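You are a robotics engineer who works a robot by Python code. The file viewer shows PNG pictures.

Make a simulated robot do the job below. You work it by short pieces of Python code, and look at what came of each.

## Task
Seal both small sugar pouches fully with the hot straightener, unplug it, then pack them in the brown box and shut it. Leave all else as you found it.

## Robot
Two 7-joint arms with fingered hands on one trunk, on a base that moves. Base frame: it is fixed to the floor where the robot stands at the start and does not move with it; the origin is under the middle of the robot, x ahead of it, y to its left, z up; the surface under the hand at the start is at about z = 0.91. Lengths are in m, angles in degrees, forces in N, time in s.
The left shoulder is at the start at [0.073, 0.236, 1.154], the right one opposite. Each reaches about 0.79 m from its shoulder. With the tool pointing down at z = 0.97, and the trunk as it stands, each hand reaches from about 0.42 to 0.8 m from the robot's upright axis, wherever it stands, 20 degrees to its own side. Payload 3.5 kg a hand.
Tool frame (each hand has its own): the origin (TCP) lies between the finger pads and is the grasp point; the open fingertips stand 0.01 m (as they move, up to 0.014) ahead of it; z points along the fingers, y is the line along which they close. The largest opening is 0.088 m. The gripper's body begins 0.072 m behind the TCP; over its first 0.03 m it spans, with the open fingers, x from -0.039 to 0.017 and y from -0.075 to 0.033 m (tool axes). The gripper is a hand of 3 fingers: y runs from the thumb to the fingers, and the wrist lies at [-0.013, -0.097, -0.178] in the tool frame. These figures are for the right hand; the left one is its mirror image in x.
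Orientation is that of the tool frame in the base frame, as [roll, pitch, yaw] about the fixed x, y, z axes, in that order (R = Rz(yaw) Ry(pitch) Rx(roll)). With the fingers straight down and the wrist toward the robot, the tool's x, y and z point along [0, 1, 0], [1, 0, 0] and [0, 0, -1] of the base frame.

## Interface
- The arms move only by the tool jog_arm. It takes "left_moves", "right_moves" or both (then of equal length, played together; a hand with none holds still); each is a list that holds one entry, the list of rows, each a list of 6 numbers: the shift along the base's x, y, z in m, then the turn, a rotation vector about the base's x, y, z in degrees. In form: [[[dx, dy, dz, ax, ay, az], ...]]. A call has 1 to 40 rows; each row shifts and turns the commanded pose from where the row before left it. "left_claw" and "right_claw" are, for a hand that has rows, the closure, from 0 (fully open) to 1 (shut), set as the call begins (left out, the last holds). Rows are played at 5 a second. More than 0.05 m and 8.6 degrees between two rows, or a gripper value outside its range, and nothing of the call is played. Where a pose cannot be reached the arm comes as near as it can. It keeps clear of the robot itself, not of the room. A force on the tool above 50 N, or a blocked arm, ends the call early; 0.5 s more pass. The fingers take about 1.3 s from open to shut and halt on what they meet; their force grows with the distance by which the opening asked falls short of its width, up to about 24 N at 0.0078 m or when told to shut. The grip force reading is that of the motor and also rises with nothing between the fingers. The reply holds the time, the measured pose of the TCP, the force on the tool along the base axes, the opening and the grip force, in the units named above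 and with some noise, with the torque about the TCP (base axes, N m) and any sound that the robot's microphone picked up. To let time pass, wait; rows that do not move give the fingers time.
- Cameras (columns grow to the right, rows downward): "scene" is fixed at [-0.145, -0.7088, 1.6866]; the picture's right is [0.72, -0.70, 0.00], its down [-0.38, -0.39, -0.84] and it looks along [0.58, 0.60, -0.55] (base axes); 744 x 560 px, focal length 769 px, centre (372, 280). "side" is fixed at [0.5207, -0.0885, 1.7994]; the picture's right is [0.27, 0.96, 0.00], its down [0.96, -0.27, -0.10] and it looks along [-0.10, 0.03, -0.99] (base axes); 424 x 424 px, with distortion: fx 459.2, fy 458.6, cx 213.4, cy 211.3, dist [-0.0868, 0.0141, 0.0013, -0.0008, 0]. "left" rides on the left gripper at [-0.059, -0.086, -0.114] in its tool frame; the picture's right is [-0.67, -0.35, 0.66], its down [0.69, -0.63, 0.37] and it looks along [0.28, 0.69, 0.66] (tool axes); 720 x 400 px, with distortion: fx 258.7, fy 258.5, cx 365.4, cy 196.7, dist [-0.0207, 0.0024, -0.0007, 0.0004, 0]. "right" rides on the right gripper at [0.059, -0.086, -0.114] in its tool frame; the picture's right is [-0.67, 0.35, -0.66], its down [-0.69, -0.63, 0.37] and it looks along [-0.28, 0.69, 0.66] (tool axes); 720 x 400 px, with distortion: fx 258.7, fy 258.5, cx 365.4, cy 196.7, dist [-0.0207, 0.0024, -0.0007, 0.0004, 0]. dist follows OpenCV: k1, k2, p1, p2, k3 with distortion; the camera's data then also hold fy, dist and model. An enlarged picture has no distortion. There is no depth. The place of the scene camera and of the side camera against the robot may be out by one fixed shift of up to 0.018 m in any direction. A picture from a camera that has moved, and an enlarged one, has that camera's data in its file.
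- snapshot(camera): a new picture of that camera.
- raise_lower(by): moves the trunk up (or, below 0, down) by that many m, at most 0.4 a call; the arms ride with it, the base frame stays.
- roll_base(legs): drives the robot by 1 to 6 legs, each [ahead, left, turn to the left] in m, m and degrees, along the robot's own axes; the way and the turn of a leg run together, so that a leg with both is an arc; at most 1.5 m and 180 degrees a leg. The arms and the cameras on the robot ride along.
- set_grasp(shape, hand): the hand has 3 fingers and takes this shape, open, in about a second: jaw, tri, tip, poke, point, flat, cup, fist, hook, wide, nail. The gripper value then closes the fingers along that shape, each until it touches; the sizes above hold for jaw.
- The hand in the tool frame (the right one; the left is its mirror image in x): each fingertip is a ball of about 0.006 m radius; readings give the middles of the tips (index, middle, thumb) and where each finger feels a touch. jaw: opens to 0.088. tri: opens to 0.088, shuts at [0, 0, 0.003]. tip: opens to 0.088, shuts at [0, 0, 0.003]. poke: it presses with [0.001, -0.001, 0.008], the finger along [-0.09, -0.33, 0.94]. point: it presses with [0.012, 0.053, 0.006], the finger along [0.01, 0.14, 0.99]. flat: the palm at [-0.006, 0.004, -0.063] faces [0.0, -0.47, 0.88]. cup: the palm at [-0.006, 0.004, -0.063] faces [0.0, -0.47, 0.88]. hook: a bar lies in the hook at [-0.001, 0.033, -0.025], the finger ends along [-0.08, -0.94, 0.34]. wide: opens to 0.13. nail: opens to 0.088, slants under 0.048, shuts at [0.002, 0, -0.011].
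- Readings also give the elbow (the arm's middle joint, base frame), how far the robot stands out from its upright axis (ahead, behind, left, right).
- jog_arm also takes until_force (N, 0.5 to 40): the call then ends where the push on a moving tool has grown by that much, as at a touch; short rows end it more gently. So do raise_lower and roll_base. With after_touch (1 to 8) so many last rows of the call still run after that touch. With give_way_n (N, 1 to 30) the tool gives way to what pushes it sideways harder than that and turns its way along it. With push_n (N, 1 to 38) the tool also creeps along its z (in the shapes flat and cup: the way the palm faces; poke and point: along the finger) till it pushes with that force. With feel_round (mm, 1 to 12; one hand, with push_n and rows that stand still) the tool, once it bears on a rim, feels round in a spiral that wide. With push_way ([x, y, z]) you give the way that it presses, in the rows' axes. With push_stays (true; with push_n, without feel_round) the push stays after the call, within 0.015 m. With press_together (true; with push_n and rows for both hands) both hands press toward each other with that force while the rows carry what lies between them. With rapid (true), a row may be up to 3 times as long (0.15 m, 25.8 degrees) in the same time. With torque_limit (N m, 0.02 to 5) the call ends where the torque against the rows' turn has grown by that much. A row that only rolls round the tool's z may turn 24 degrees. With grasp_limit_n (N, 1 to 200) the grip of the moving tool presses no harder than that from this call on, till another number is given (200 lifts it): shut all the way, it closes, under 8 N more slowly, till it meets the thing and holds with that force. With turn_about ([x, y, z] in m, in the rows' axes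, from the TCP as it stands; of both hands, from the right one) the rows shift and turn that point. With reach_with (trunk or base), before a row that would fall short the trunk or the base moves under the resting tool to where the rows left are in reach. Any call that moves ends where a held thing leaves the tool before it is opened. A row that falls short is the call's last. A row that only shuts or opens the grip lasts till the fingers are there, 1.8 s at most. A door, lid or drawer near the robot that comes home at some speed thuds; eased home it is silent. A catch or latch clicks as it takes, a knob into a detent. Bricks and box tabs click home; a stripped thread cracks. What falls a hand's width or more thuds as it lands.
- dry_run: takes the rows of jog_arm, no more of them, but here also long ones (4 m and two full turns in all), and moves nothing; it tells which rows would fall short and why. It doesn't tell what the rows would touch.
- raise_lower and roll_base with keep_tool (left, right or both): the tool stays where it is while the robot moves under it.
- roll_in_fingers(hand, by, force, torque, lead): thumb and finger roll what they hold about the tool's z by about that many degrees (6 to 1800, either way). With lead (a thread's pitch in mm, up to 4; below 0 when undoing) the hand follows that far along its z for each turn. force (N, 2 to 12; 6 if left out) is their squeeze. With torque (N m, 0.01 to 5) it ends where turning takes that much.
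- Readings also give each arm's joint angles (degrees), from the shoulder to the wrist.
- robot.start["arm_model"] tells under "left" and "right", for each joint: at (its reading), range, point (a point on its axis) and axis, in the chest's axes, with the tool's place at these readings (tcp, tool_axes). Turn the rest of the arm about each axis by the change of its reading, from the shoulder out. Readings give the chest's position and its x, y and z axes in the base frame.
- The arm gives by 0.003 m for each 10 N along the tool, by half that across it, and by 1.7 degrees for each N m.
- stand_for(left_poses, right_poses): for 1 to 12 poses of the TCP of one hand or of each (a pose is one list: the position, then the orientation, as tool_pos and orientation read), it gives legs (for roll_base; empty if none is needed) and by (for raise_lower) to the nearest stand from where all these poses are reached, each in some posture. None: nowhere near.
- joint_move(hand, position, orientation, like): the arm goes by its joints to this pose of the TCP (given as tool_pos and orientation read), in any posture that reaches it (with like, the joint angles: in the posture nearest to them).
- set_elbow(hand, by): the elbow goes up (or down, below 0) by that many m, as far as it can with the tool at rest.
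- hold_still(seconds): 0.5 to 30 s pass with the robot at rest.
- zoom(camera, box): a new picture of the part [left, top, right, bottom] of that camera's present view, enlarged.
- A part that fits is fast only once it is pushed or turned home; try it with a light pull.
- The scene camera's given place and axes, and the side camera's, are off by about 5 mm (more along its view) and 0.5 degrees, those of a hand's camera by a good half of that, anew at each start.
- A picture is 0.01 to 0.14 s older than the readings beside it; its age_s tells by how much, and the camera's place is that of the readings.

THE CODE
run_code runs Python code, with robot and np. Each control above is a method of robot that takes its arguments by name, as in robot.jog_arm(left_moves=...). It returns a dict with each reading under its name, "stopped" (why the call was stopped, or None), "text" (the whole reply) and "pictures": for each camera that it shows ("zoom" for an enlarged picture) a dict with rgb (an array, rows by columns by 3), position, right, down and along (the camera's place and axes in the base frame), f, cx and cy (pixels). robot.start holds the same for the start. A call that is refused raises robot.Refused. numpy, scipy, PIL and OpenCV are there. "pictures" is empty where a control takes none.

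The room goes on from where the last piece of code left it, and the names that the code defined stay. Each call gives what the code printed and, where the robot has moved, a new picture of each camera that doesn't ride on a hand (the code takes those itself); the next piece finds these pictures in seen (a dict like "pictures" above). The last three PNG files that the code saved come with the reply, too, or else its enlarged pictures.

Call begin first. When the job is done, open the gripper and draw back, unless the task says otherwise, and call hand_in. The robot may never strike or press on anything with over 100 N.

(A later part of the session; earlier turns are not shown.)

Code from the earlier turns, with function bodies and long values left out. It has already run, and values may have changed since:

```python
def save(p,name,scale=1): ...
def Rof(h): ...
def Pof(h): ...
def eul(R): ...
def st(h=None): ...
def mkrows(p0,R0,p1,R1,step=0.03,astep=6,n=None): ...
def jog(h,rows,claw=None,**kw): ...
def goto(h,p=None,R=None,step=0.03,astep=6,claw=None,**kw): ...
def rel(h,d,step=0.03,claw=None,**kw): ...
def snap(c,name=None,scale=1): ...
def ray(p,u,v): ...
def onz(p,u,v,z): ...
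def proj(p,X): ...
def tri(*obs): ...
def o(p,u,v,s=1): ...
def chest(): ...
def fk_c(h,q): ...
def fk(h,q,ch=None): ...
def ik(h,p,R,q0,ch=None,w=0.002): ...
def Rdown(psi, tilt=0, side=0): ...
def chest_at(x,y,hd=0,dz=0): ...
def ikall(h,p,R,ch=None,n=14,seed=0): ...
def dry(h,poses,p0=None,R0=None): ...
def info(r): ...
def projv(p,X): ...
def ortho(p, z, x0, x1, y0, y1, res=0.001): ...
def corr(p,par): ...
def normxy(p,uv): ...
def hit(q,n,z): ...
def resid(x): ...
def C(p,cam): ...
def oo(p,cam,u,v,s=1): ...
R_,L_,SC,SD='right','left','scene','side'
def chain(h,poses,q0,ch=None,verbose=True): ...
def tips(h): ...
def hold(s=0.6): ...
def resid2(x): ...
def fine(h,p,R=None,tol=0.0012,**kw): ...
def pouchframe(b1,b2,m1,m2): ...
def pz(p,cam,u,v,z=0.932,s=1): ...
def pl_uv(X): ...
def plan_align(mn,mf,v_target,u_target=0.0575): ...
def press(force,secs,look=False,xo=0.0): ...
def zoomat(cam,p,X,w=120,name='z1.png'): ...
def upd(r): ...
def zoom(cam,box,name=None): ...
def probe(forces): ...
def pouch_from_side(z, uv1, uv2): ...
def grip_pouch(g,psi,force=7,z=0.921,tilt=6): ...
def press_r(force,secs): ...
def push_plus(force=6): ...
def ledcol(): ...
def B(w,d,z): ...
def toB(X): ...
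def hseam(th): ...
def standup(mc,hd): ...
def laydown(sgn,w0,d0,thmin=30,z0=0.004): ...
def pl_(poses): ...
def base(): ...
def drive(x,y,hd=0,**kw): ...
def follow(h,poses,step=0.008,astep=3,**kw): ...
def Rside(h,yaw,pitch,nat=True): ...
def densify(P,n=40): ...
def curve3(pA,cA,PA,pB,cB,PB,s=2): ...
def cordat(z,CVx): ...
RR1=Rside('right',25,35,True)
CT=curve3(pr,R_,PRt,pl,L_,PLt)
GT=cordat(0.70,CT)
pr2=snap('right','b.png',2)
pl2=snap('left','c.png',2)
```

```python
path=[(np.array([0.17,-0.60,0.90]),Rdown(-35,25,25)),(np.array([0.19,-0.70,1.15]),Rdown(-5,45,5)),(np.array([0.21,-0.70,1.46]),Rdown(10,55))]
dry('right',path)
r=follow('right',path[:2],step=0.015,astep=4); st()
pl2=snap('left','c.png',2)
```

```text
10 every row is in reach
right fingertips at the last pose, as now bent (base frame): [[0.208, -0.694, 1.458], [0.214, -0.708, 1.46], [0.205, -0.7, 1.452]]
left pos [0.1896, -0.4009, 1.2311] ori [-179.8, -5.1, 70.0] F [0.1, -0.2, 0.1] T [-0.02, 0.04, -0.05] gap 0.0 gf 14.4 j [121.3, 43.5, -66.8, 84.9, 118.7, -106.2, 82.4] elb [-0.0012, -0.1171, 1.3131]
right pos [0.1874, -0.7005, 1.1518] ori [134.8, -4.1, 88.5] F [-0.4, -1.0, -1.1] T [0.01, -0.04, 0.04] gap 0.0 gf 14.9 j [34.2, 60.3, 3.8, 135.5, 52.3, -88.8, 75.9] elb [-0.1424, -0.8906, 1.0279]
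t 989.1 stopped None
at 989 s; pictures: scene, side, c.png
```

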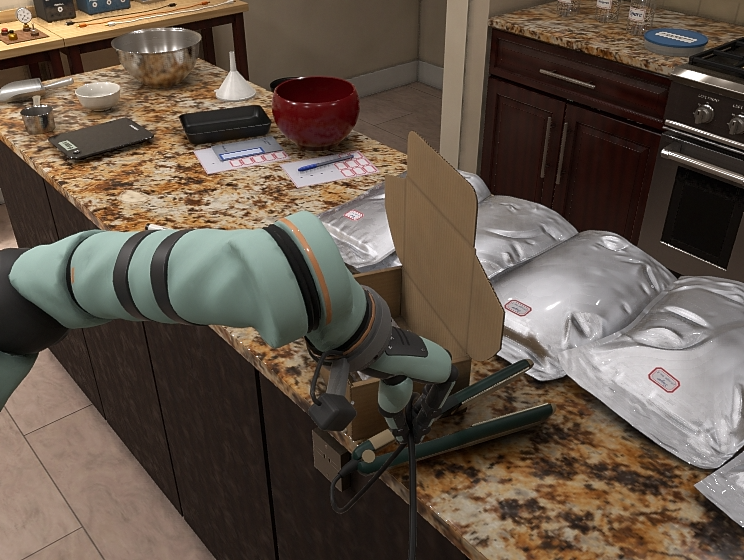

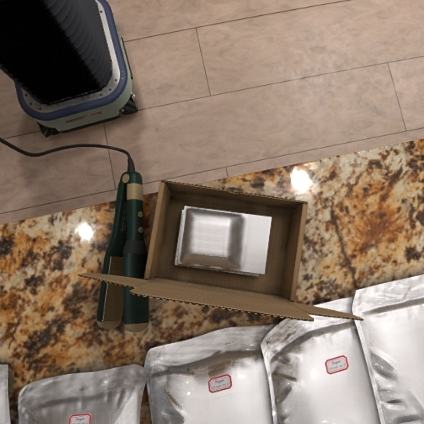

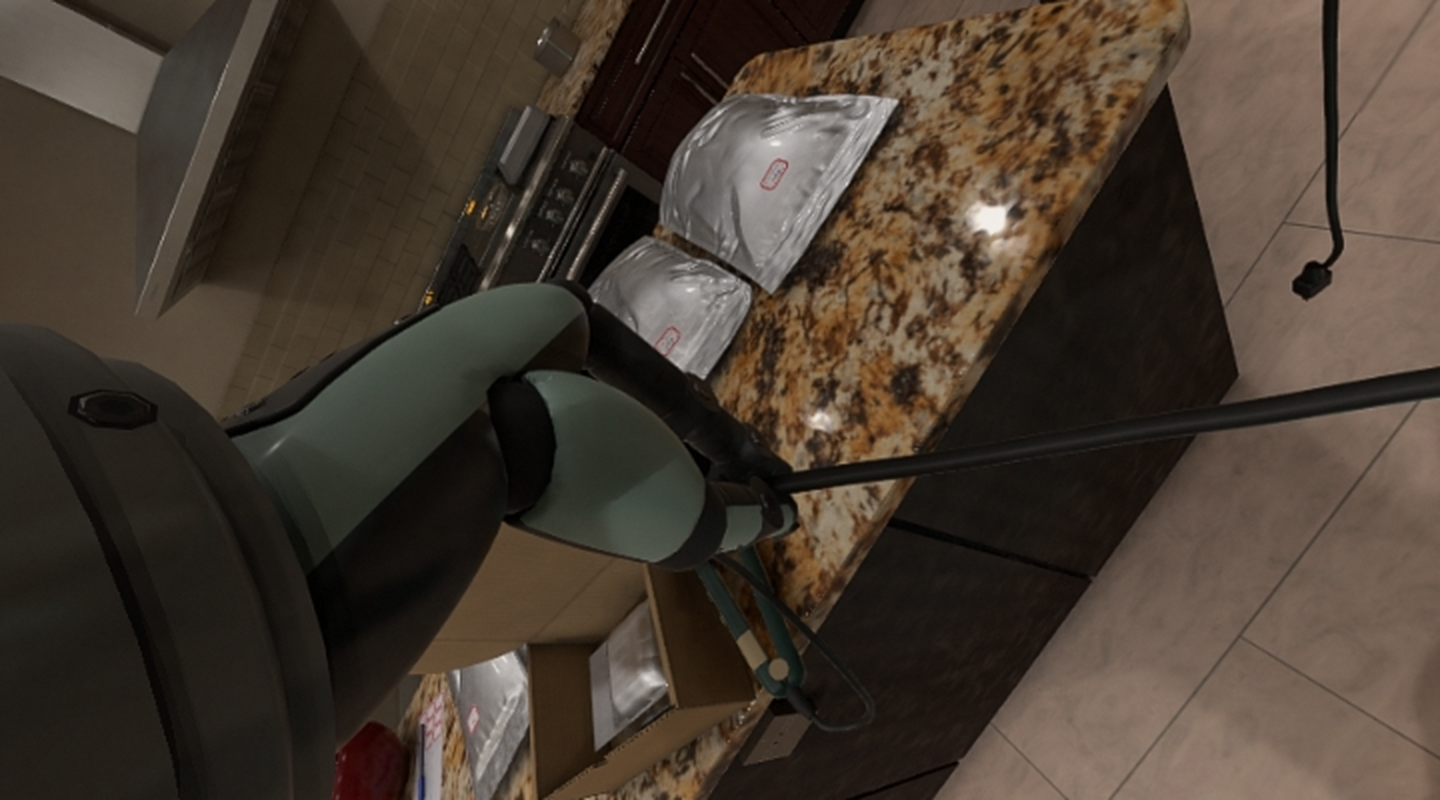

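```python
r=follow('right',path[2:],step=0.015,astep=4); 
r=goto('left',np.array([0.22,-0.42,1.14]),Rdown(-20,0,5),step=0.01); hold(1); st()
pl2=snap('left','c.png',2); pr2=snap('right','b.png',2)
```

```text
left pos [0.2194, -0.4183, 1.1377] ori [-179.9, -5.2, 69.9] F [-0.8, 0.1, 1.3] T [0.03, -0.02, 0.01] gap 0.0 gf 15.0 j [111.6, 39.3, -69.5, 87.4, 104.8, -97.2, 82.5] elb [0.0218, -0.1238, 1.2669]
right pos [0.2099, -0.6994, 1.46] ori [124.9, 0.3, 100.1] F [-0.1, 0.5, -0.5] T [-0.03, -0.12, -0.09] gap 0.0 gf 14.8 j [89.9, 66.9, -6.3, 95.9, 80.7, -89.5, 50.6] elb [-0.0517, -0.8503, 1.2243]
t 998.0 stopped None
at 1000 s; pictures: scene, side, c.png, b.png
```

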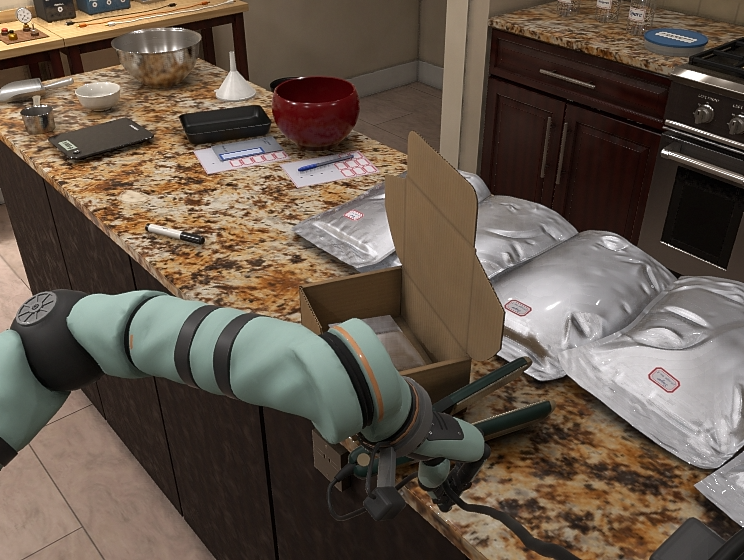

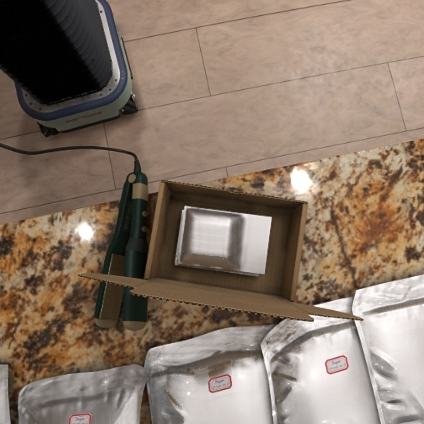

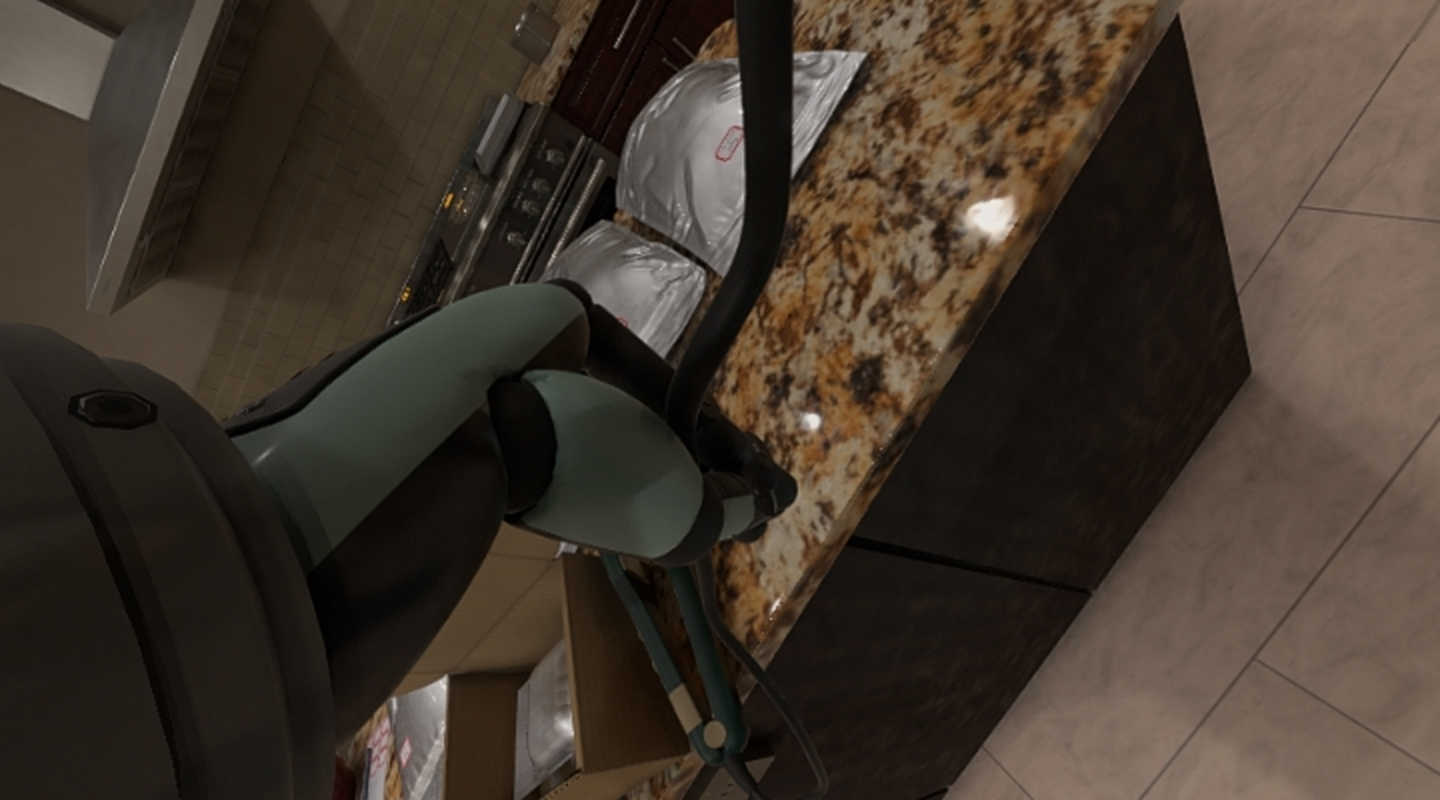

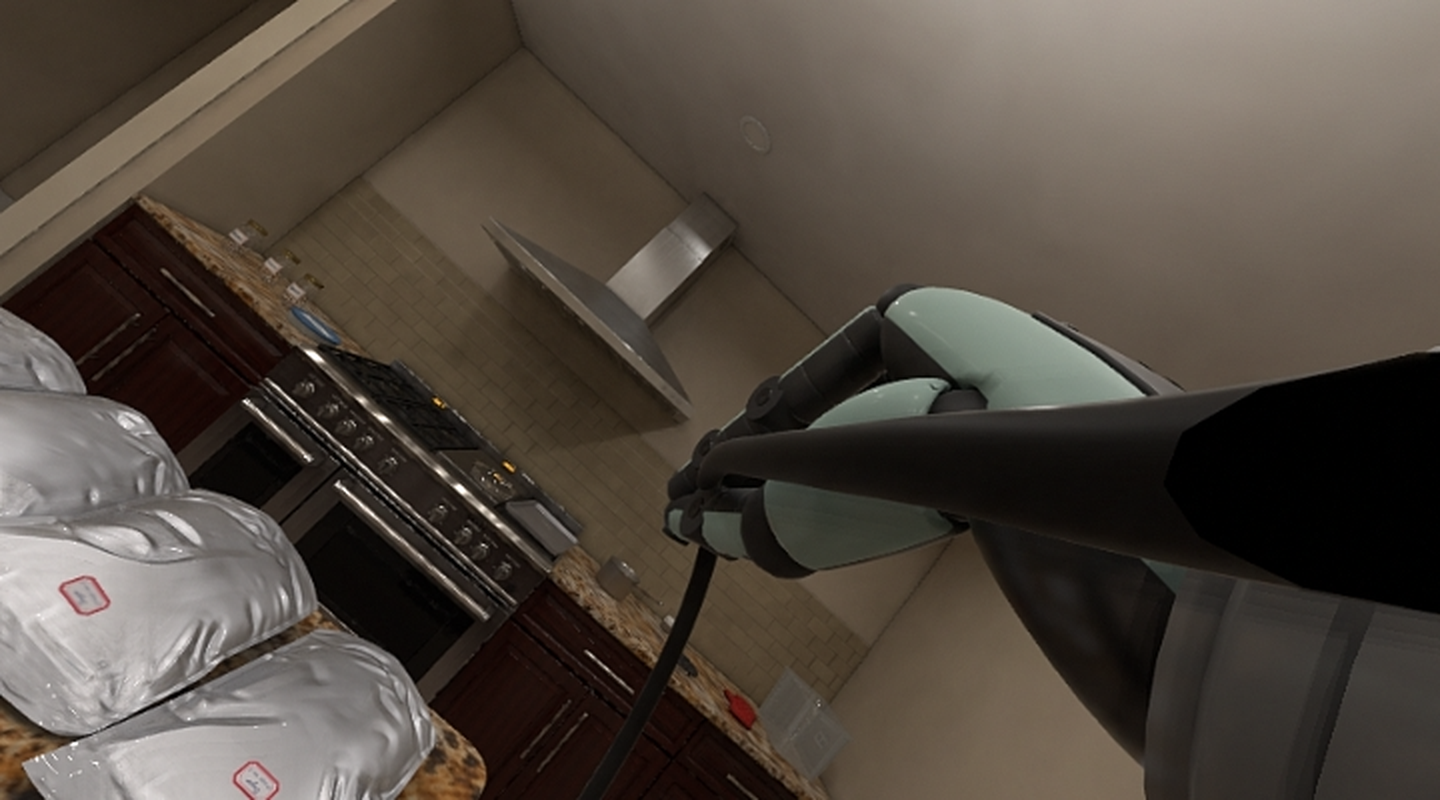

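```python
r=goto('right',np.array([0.27,-0.64,1.45]),step=0.012); st('right')
r=goto('right',np.array([0.39,-0.56,1.45]),step=0.012); hold(1); st()
pl2=snap('left','c.png',2); pr2=snap('right','b.png',2); zoom('scene',[394,150,744,560],'a.png')
```

```text
right pos [0.2699, -0.6396, 1.4499] ori [125.2, 0.2, 100.3] F [0.1, -0.3, -0.4] T [0.03, 0.02, -0.01] gap 0.0 gf 14.6 j [94.7, 56.3, -14.4, 89.3, 68.6, -84.6, 50.4] elb [-0.0143, -0.8032, 1.2248]
t 1002.7 stopped None
left pos [0.2192, -0.4175, 1.1371] ori [-179.8, -5.2, 70.0] F [-0.5, 0.0, -1.2] T [-0.03, 0.02, 0.02] gap 0.0 gf 15.6 j [111.6, 39.4, -69.5, 87.6, 104.8, -97.2, 82.6] elb [0.0218, -0.1238, 1.2669]
right pos [0.3924, -0.5617, 1.4503] ori [125.0, 0.5, 99.8] F [0.8, -0.6, 0.6] T [0.02, 0.06, 0.04] gap 0.0 gf 15.0 j [108.0, 37.6, -24.0, 54.3, 51.2, -62.3, 36.2] elb [0.019, -0.692, 1.2637]
t 1007.4 stopped None
at 1010 s; pictures: scene, side, c.png, b.png, a.png
```

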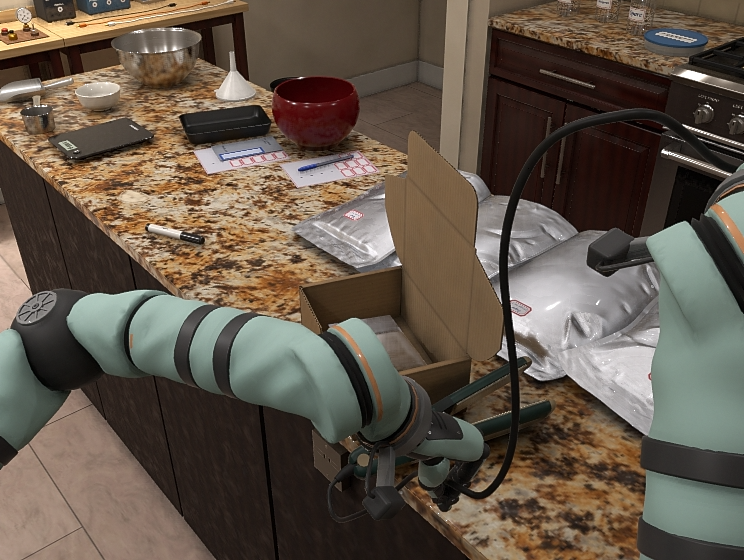

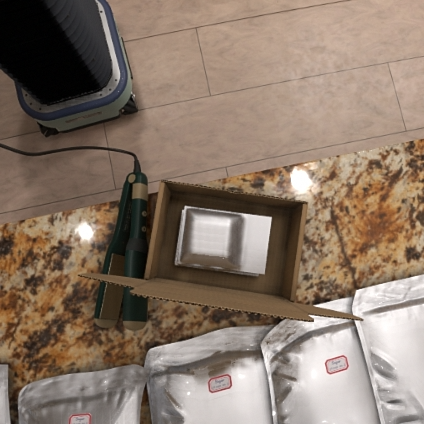

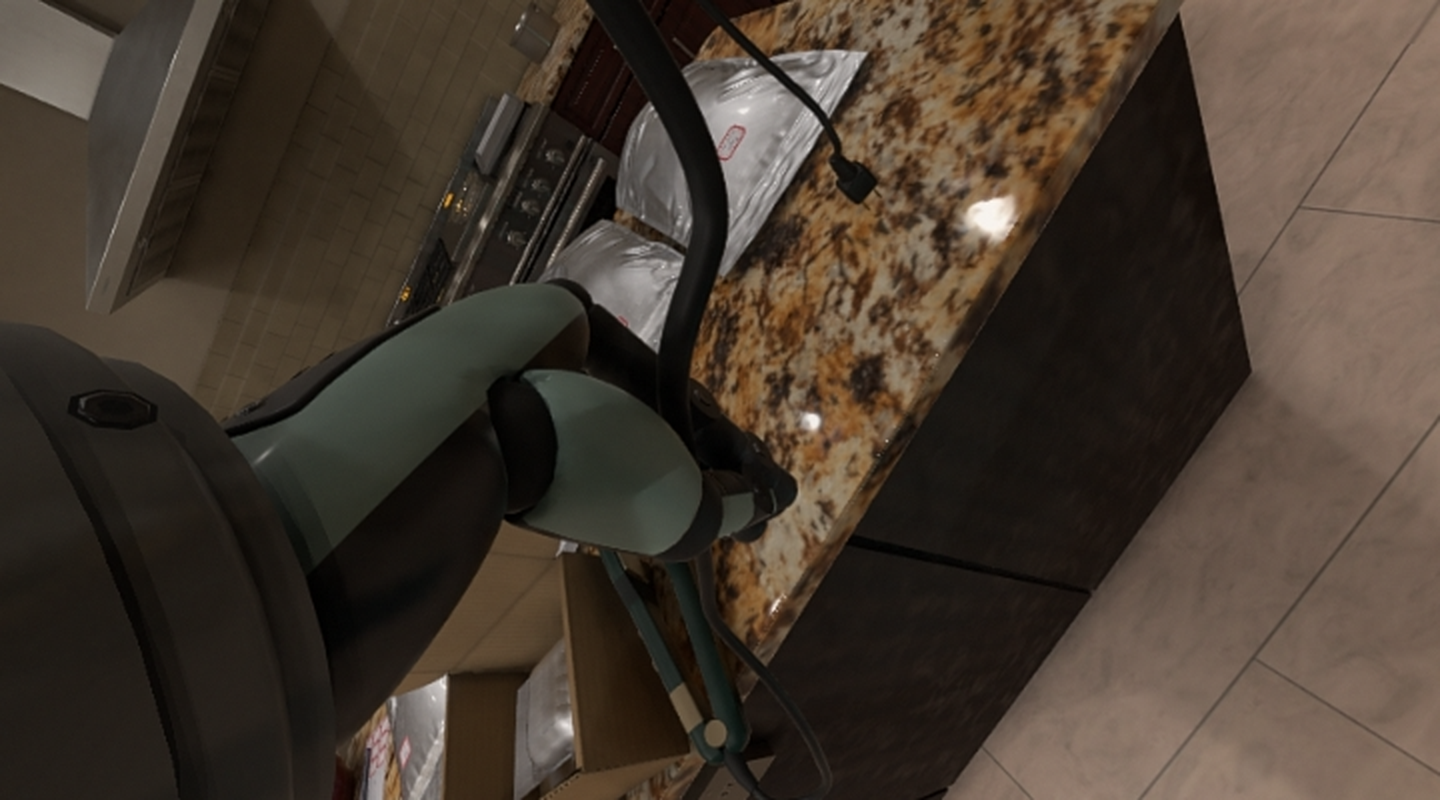

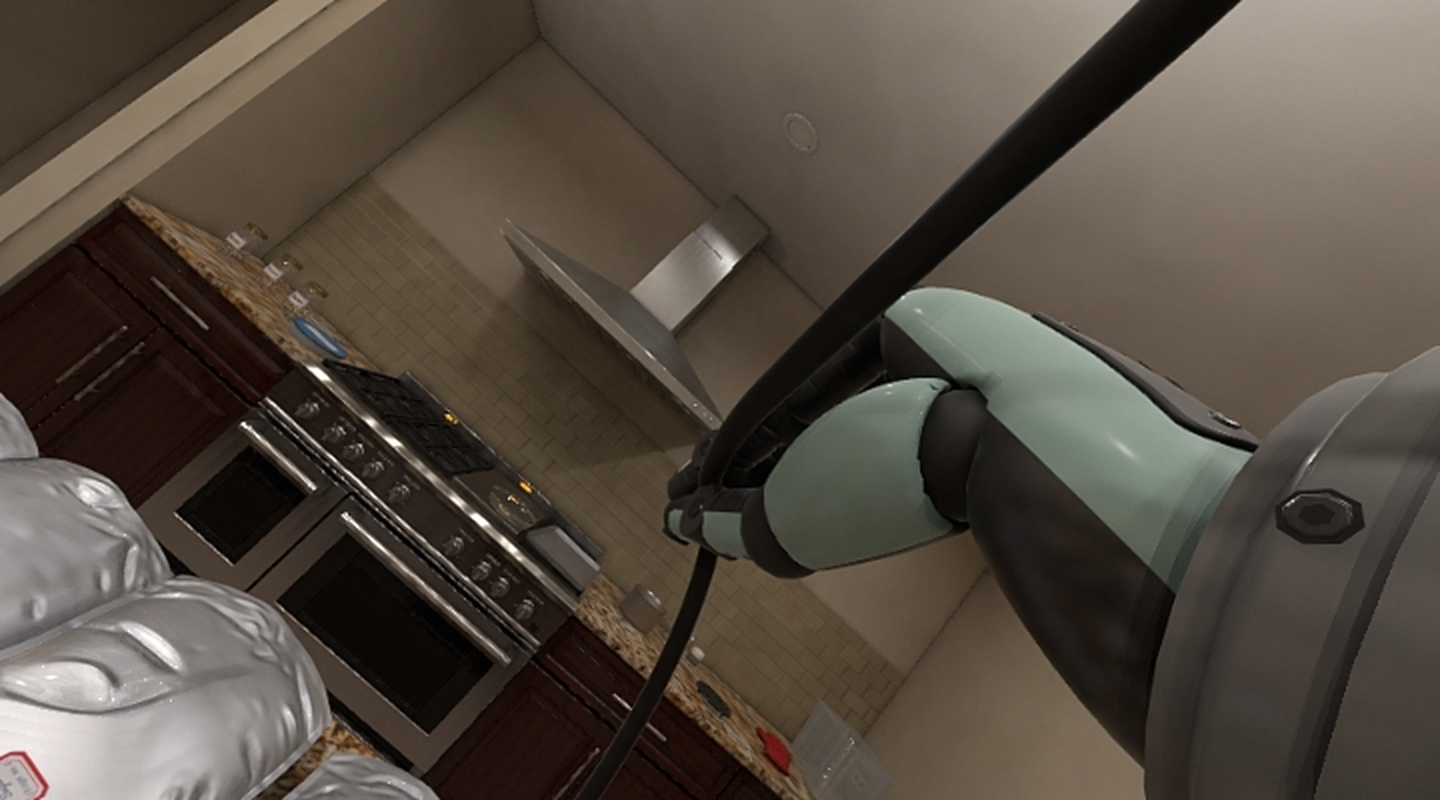

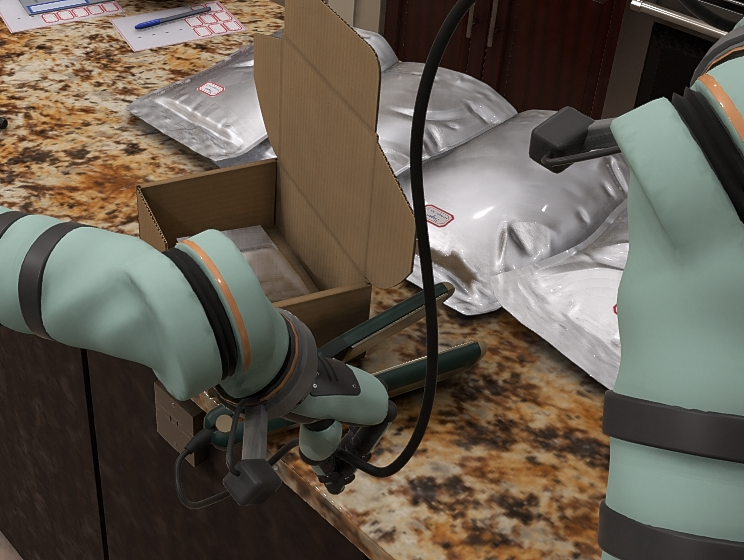

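```python
r=goto('left',np.array([0.29,-0.44,1.08]),Rdown(-20,0,5),step=0.01)
drive(-0.16,-0.50,0,keep_tool='both'); st()
pl2=snap('left','c.png',2)
```

```text
base [-0.1616, -0.5027, 0.1]
left pos [0.2922, -0.4406, 1.0806] ori [179.8, -4.8, 69.9] F [-0.2, -0.4, 0.4] T [0.0, -0.02, 0.04] gap 0.0 gf 15.1 j [106.6, 57.1, -71.6, 123.3, 101.8, -96.4, 100.6] elb [0.1658, -0.1211, 1.2602]
right pos [0.3918, -0.56, 1.4499] ori [125.2, 0.4, 99.8] F [0.6, -0.3, -0.4] T [-0.02, 0.02, -0.01] gap 0.0 gf 14.6 j [105.3, 35.2, -20.9, 96.4, 59.1, -109.6, 74.2] elb [0.2004, -0.7815, 1.2437]
t 1021.7 stopped None
at 1022 s; pictures: scene, side, c.png
```

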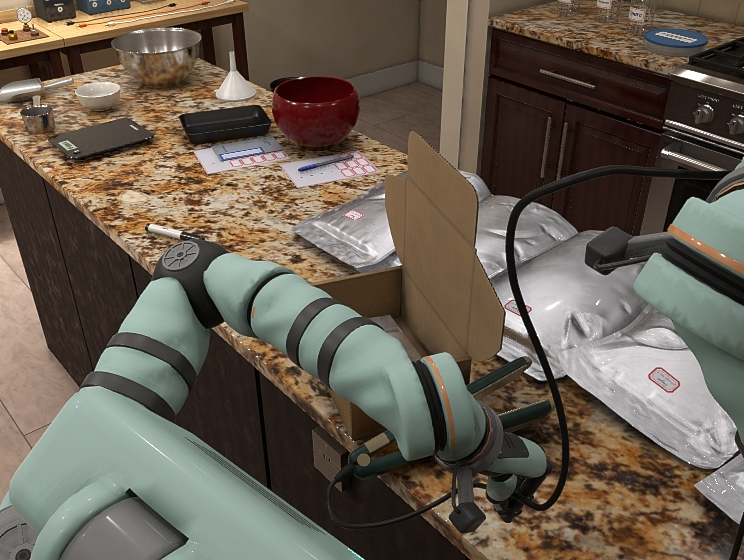

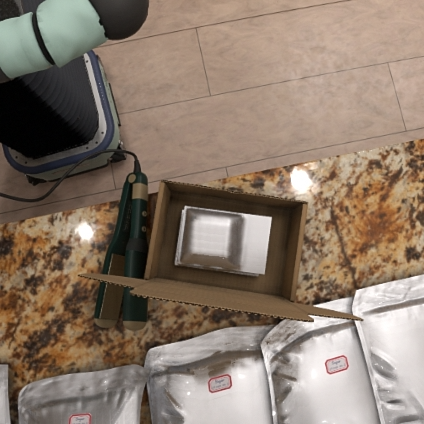

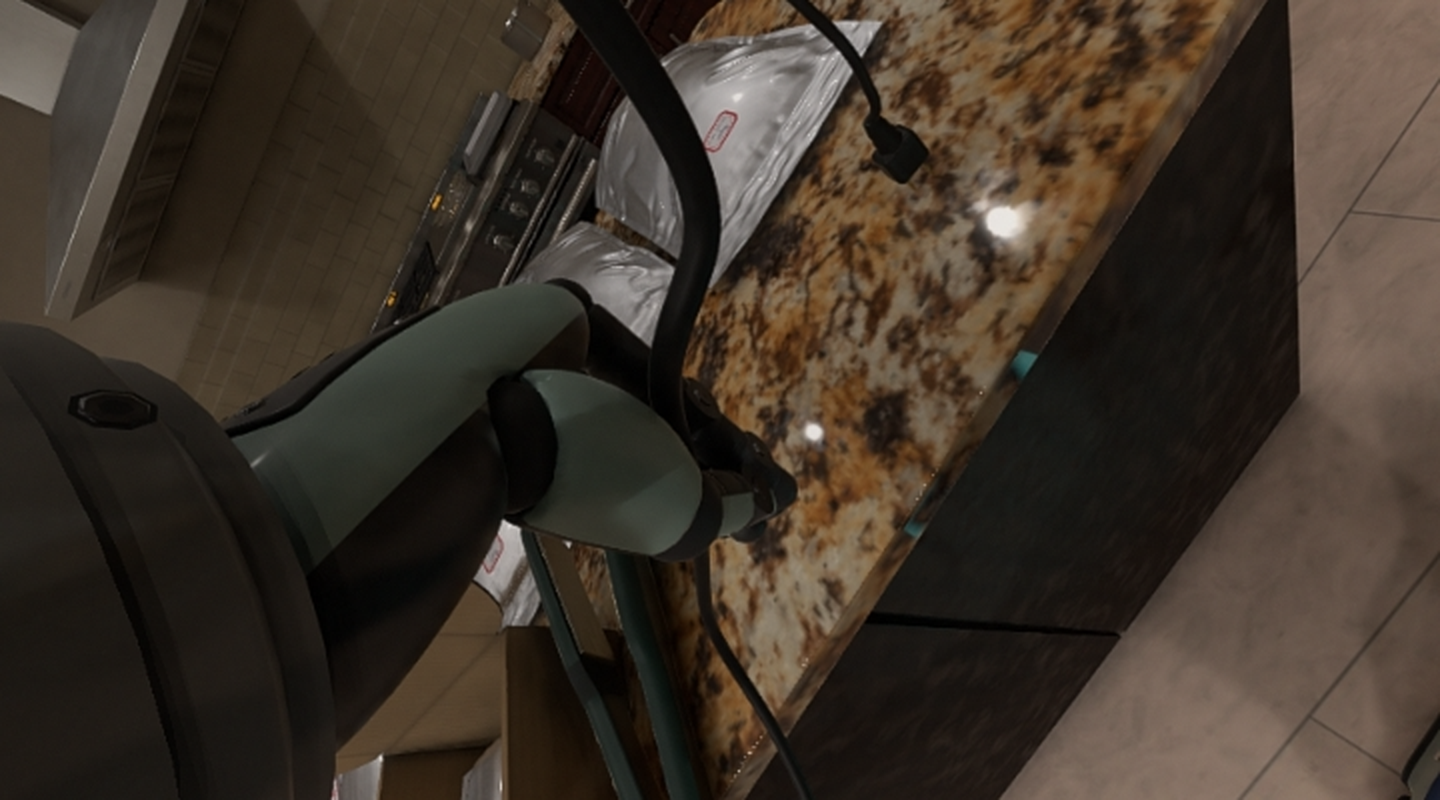

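```python
r=goto('right',np.array([0.50,-0.45,1.45]),Rdown(20,55),step=0.01); hold(1.0); st('right')
pl2=snap('left','a.png',2)
r=follow('right',[(np.array([0.50,-0.47,1.38]),Rdown(25,52)),(np.array([0.50,-0.58,1.30]),Rdown(35,45))],step=0.012); hold(0.6); st('right')
pl2=snap('left','c.png',2)
```

```text
right pos [0.4996, -0.4495, 1.4513] ori [125.0, -0.1, 109.8] F [1.2, 0.4, -0.4] T [0.0, 0.03, 0.03] gap 0.0 gf 15.6 j [114.1, 22.2, -28.7, 58.8, 45.1, -68.8, 53.0] elb [0.1963, -0.6996, 1.2737]
t 1027.8 stopped None
right pos [0.5016, -0.5829, 1.2997] ori [135.1, 0.1, 125.2] F [0.8, -0.2, 0.0] T [-0.01, -0.01, 0.03] gap 0.0 gf 14.8 j [85.7, 42.7, -22.1, 83.7, 76.2, -65.5, 31.3] elb [0.1936, -0.8457, 1.1603]
t 1034.6 stopped None
at 1035 s; pictures: scene, side, a.png, c.png
```

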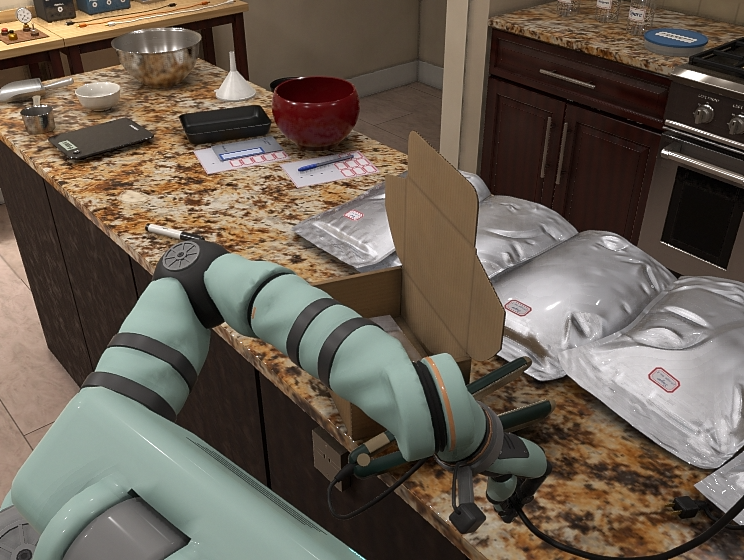

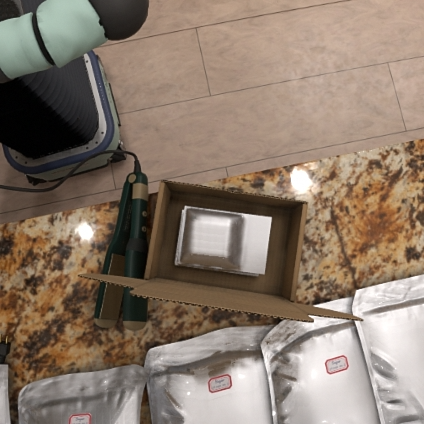

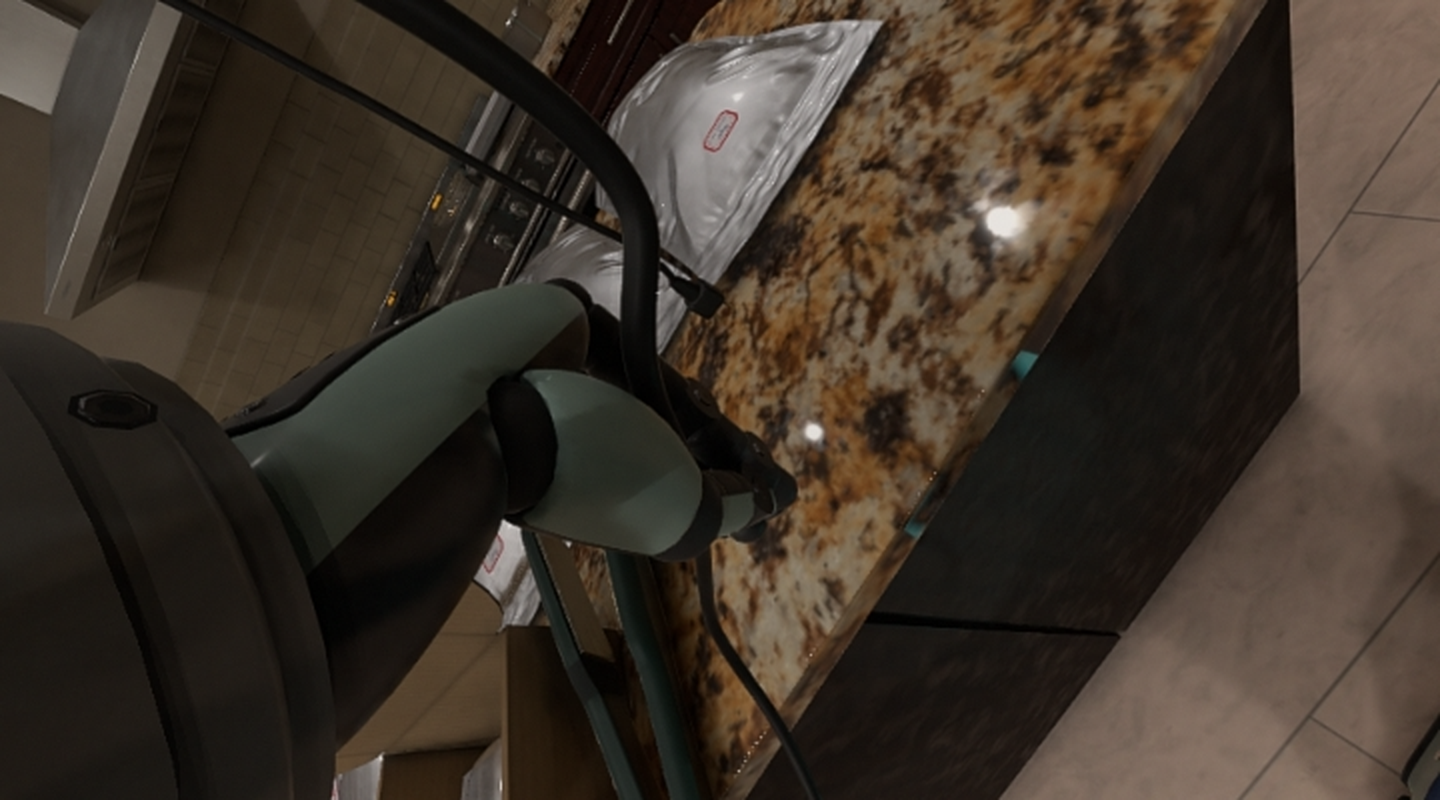

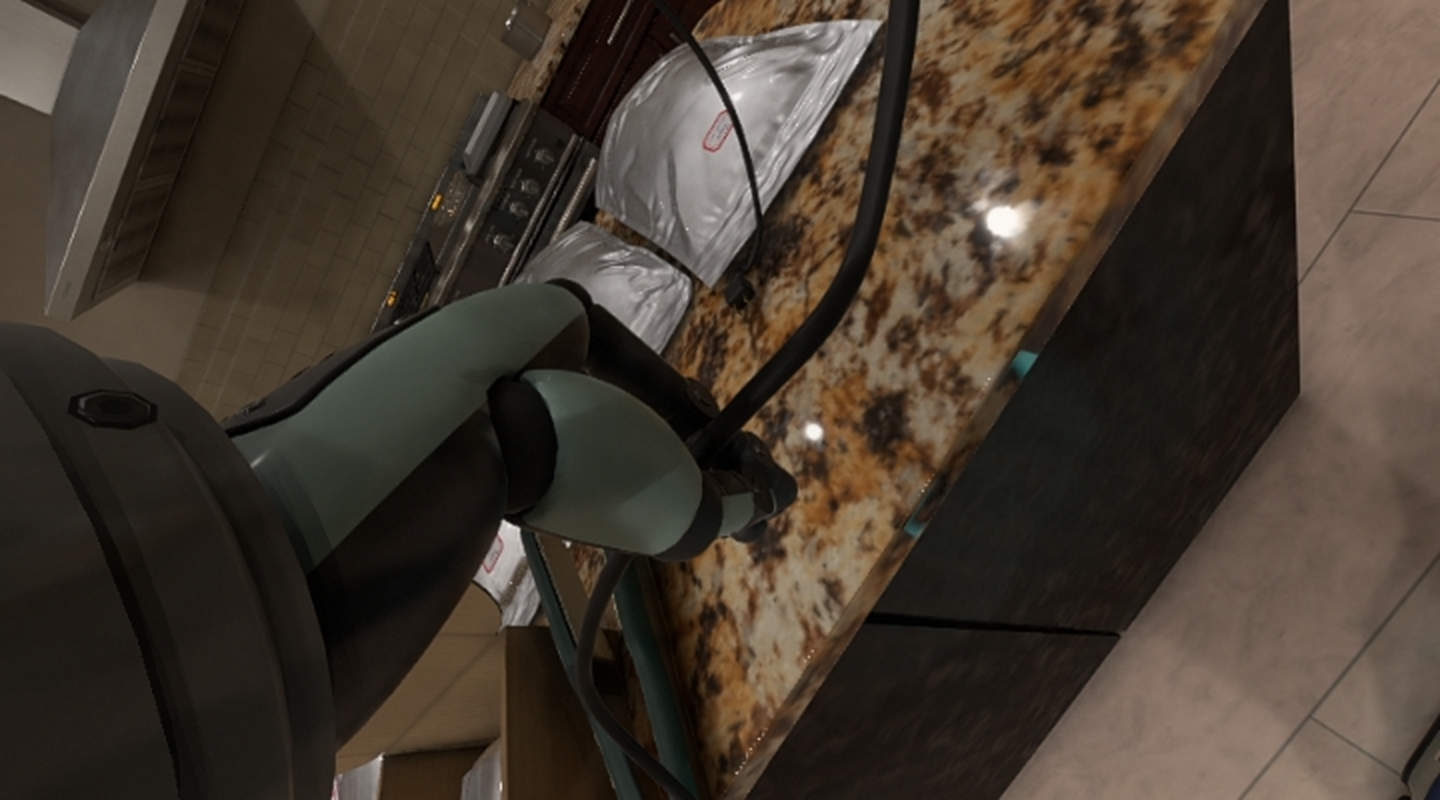

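```python
r=follow('right',[(np.array([0.46,-0.68,1.19]),Rdown(35,35)),(np.array([0.42,-0.73,1.08]),Rdown(30,25))],step=0.012); hold(0.6); st()
pl2=snap('left','c.png',2); pr2=snap('right','b.png',2)
```

```text
left pos [0.2912, -0.4413, 1.081] ori [179.8, -4.8, 69.9] F [-0.7, -0.4, -0.2] T [-0.04, -0.02, 0.01] gap 0.0 gf 14.6 j [106.6, 57.2, -71.6, 123.3, 101.8, -96.4, 100.6] elb [0.1637, -0.1214, 1.255]
right pos [0.4199, -0.7298, 1.0792] ori [155.0, -0.1, 120.0] F [-0.2, -0.3, -0.2] T [0.02, 0.01, 0.02] gap 0.0 gf 15.6 j [48.6, 64.5, -15.9, 109.5, 85.2, -66.9, 32.7] elb [0.075, -0.9754, 1.0738]
t 1043.7 stopped None
at 1046 s; pictures: scene, side, c.png, b.png
```

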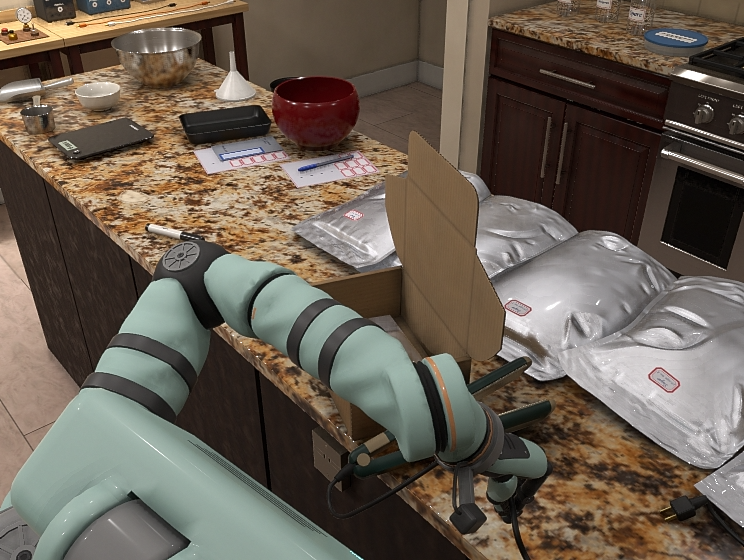

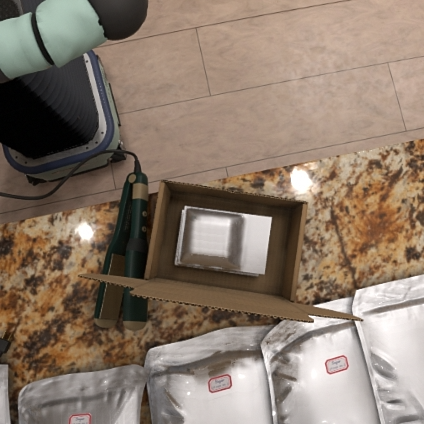

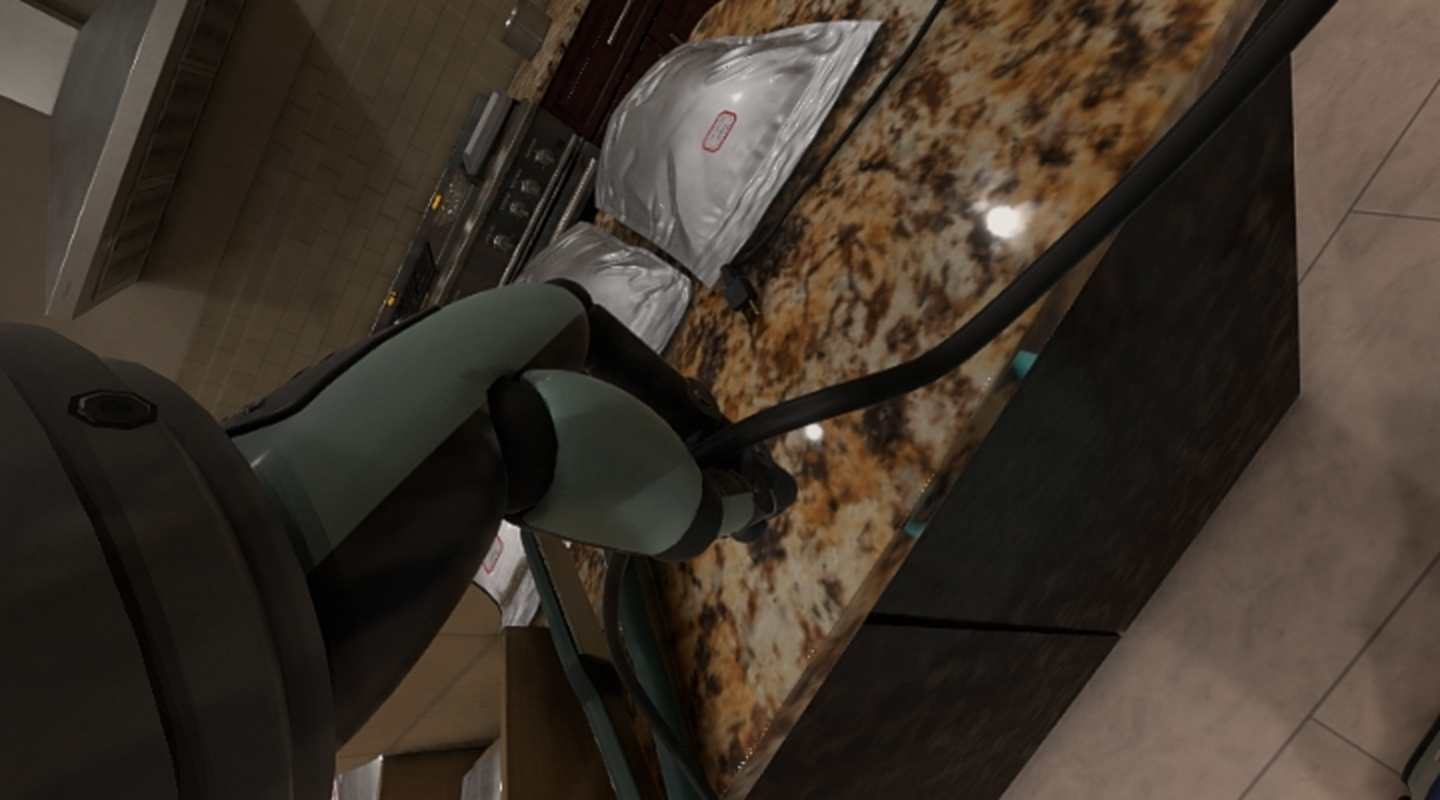

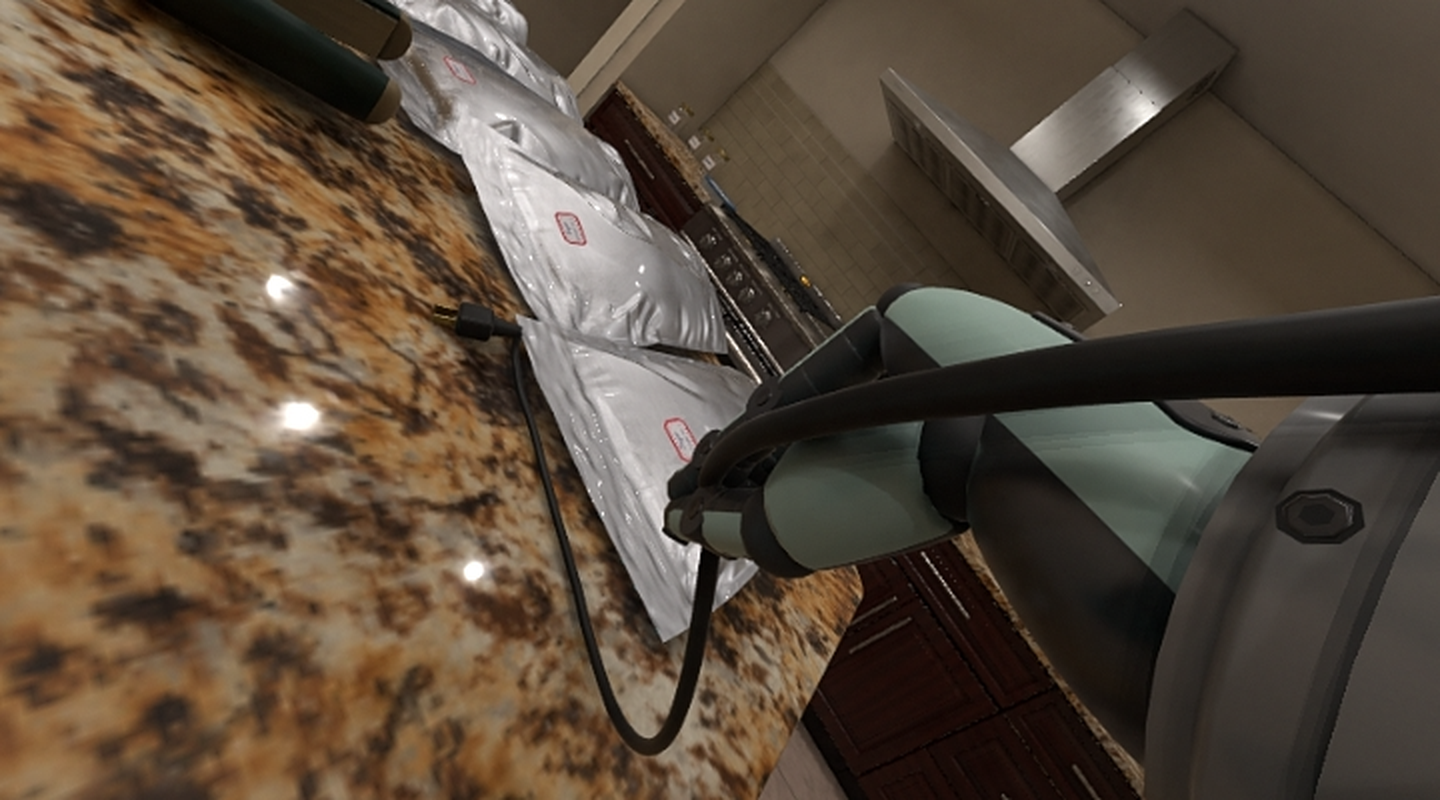

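```python
def both(pl_,Rl,pr_,Rr,step=0.012,astep=3,**kw):
    a=mkrows(Pof('left'),Rof('left'),np.array(pl_),Rl,step,astep); b=mkrows(Pof('right'),Rof('right'),np.array(pr_),Rr,step,astep)
    n=max(len(a),len(b)); A=np.sum(a,0)/n; Bq=np.sum(b,0)/n
    r=None
    for i in range(0,n,40):
        k=min(40,n-i)
        r=upd(robot.jog_arm(left_moves=[[list(map(float,A))]*k],right_moves=[[list(map(float,Bq))]*k],**kw))
        if r['stopped']: print('STOPPED',r['stopped']); break
    return r
r=both([0.42,-0.39,1.06],Rdown(10,5),[0.47,-0.77,1.0],Rdown(0,15)); hold(0.6); st()
pl2=snap('left','c.png',2); pr2=snap('right','b.png',2)
```

```text
left pos [0.4198, -0.389, 1.0609] ori [174.9, -0.2, 99.9] F [0.0, 0.5, -0.4] T [-0.02, 0.0, 0.01] gap 0.0 gf 15.0 j [103.5, 53.0, -78.0, 101.6, 91.8, -98.3, 114.0] elb [0.1782, -0.1407, 1.2348]
right pos [0.4707, -0.7678, 1.001] ori [165.0, 0.2, 90.1] F [-0.5, -0.7, -0.3] T [-0.02, 0.06, 0.02] gap 0.0 gf 15.5 j [53.8, 56.3, -27.4, 100.8, 62.9, -84.8, 66.3] elb [0.1118, -0.9413, 1.0562]
t 1051.5 stopped None
at 1053 s; pictures: scene, side, c.png, b.png
```

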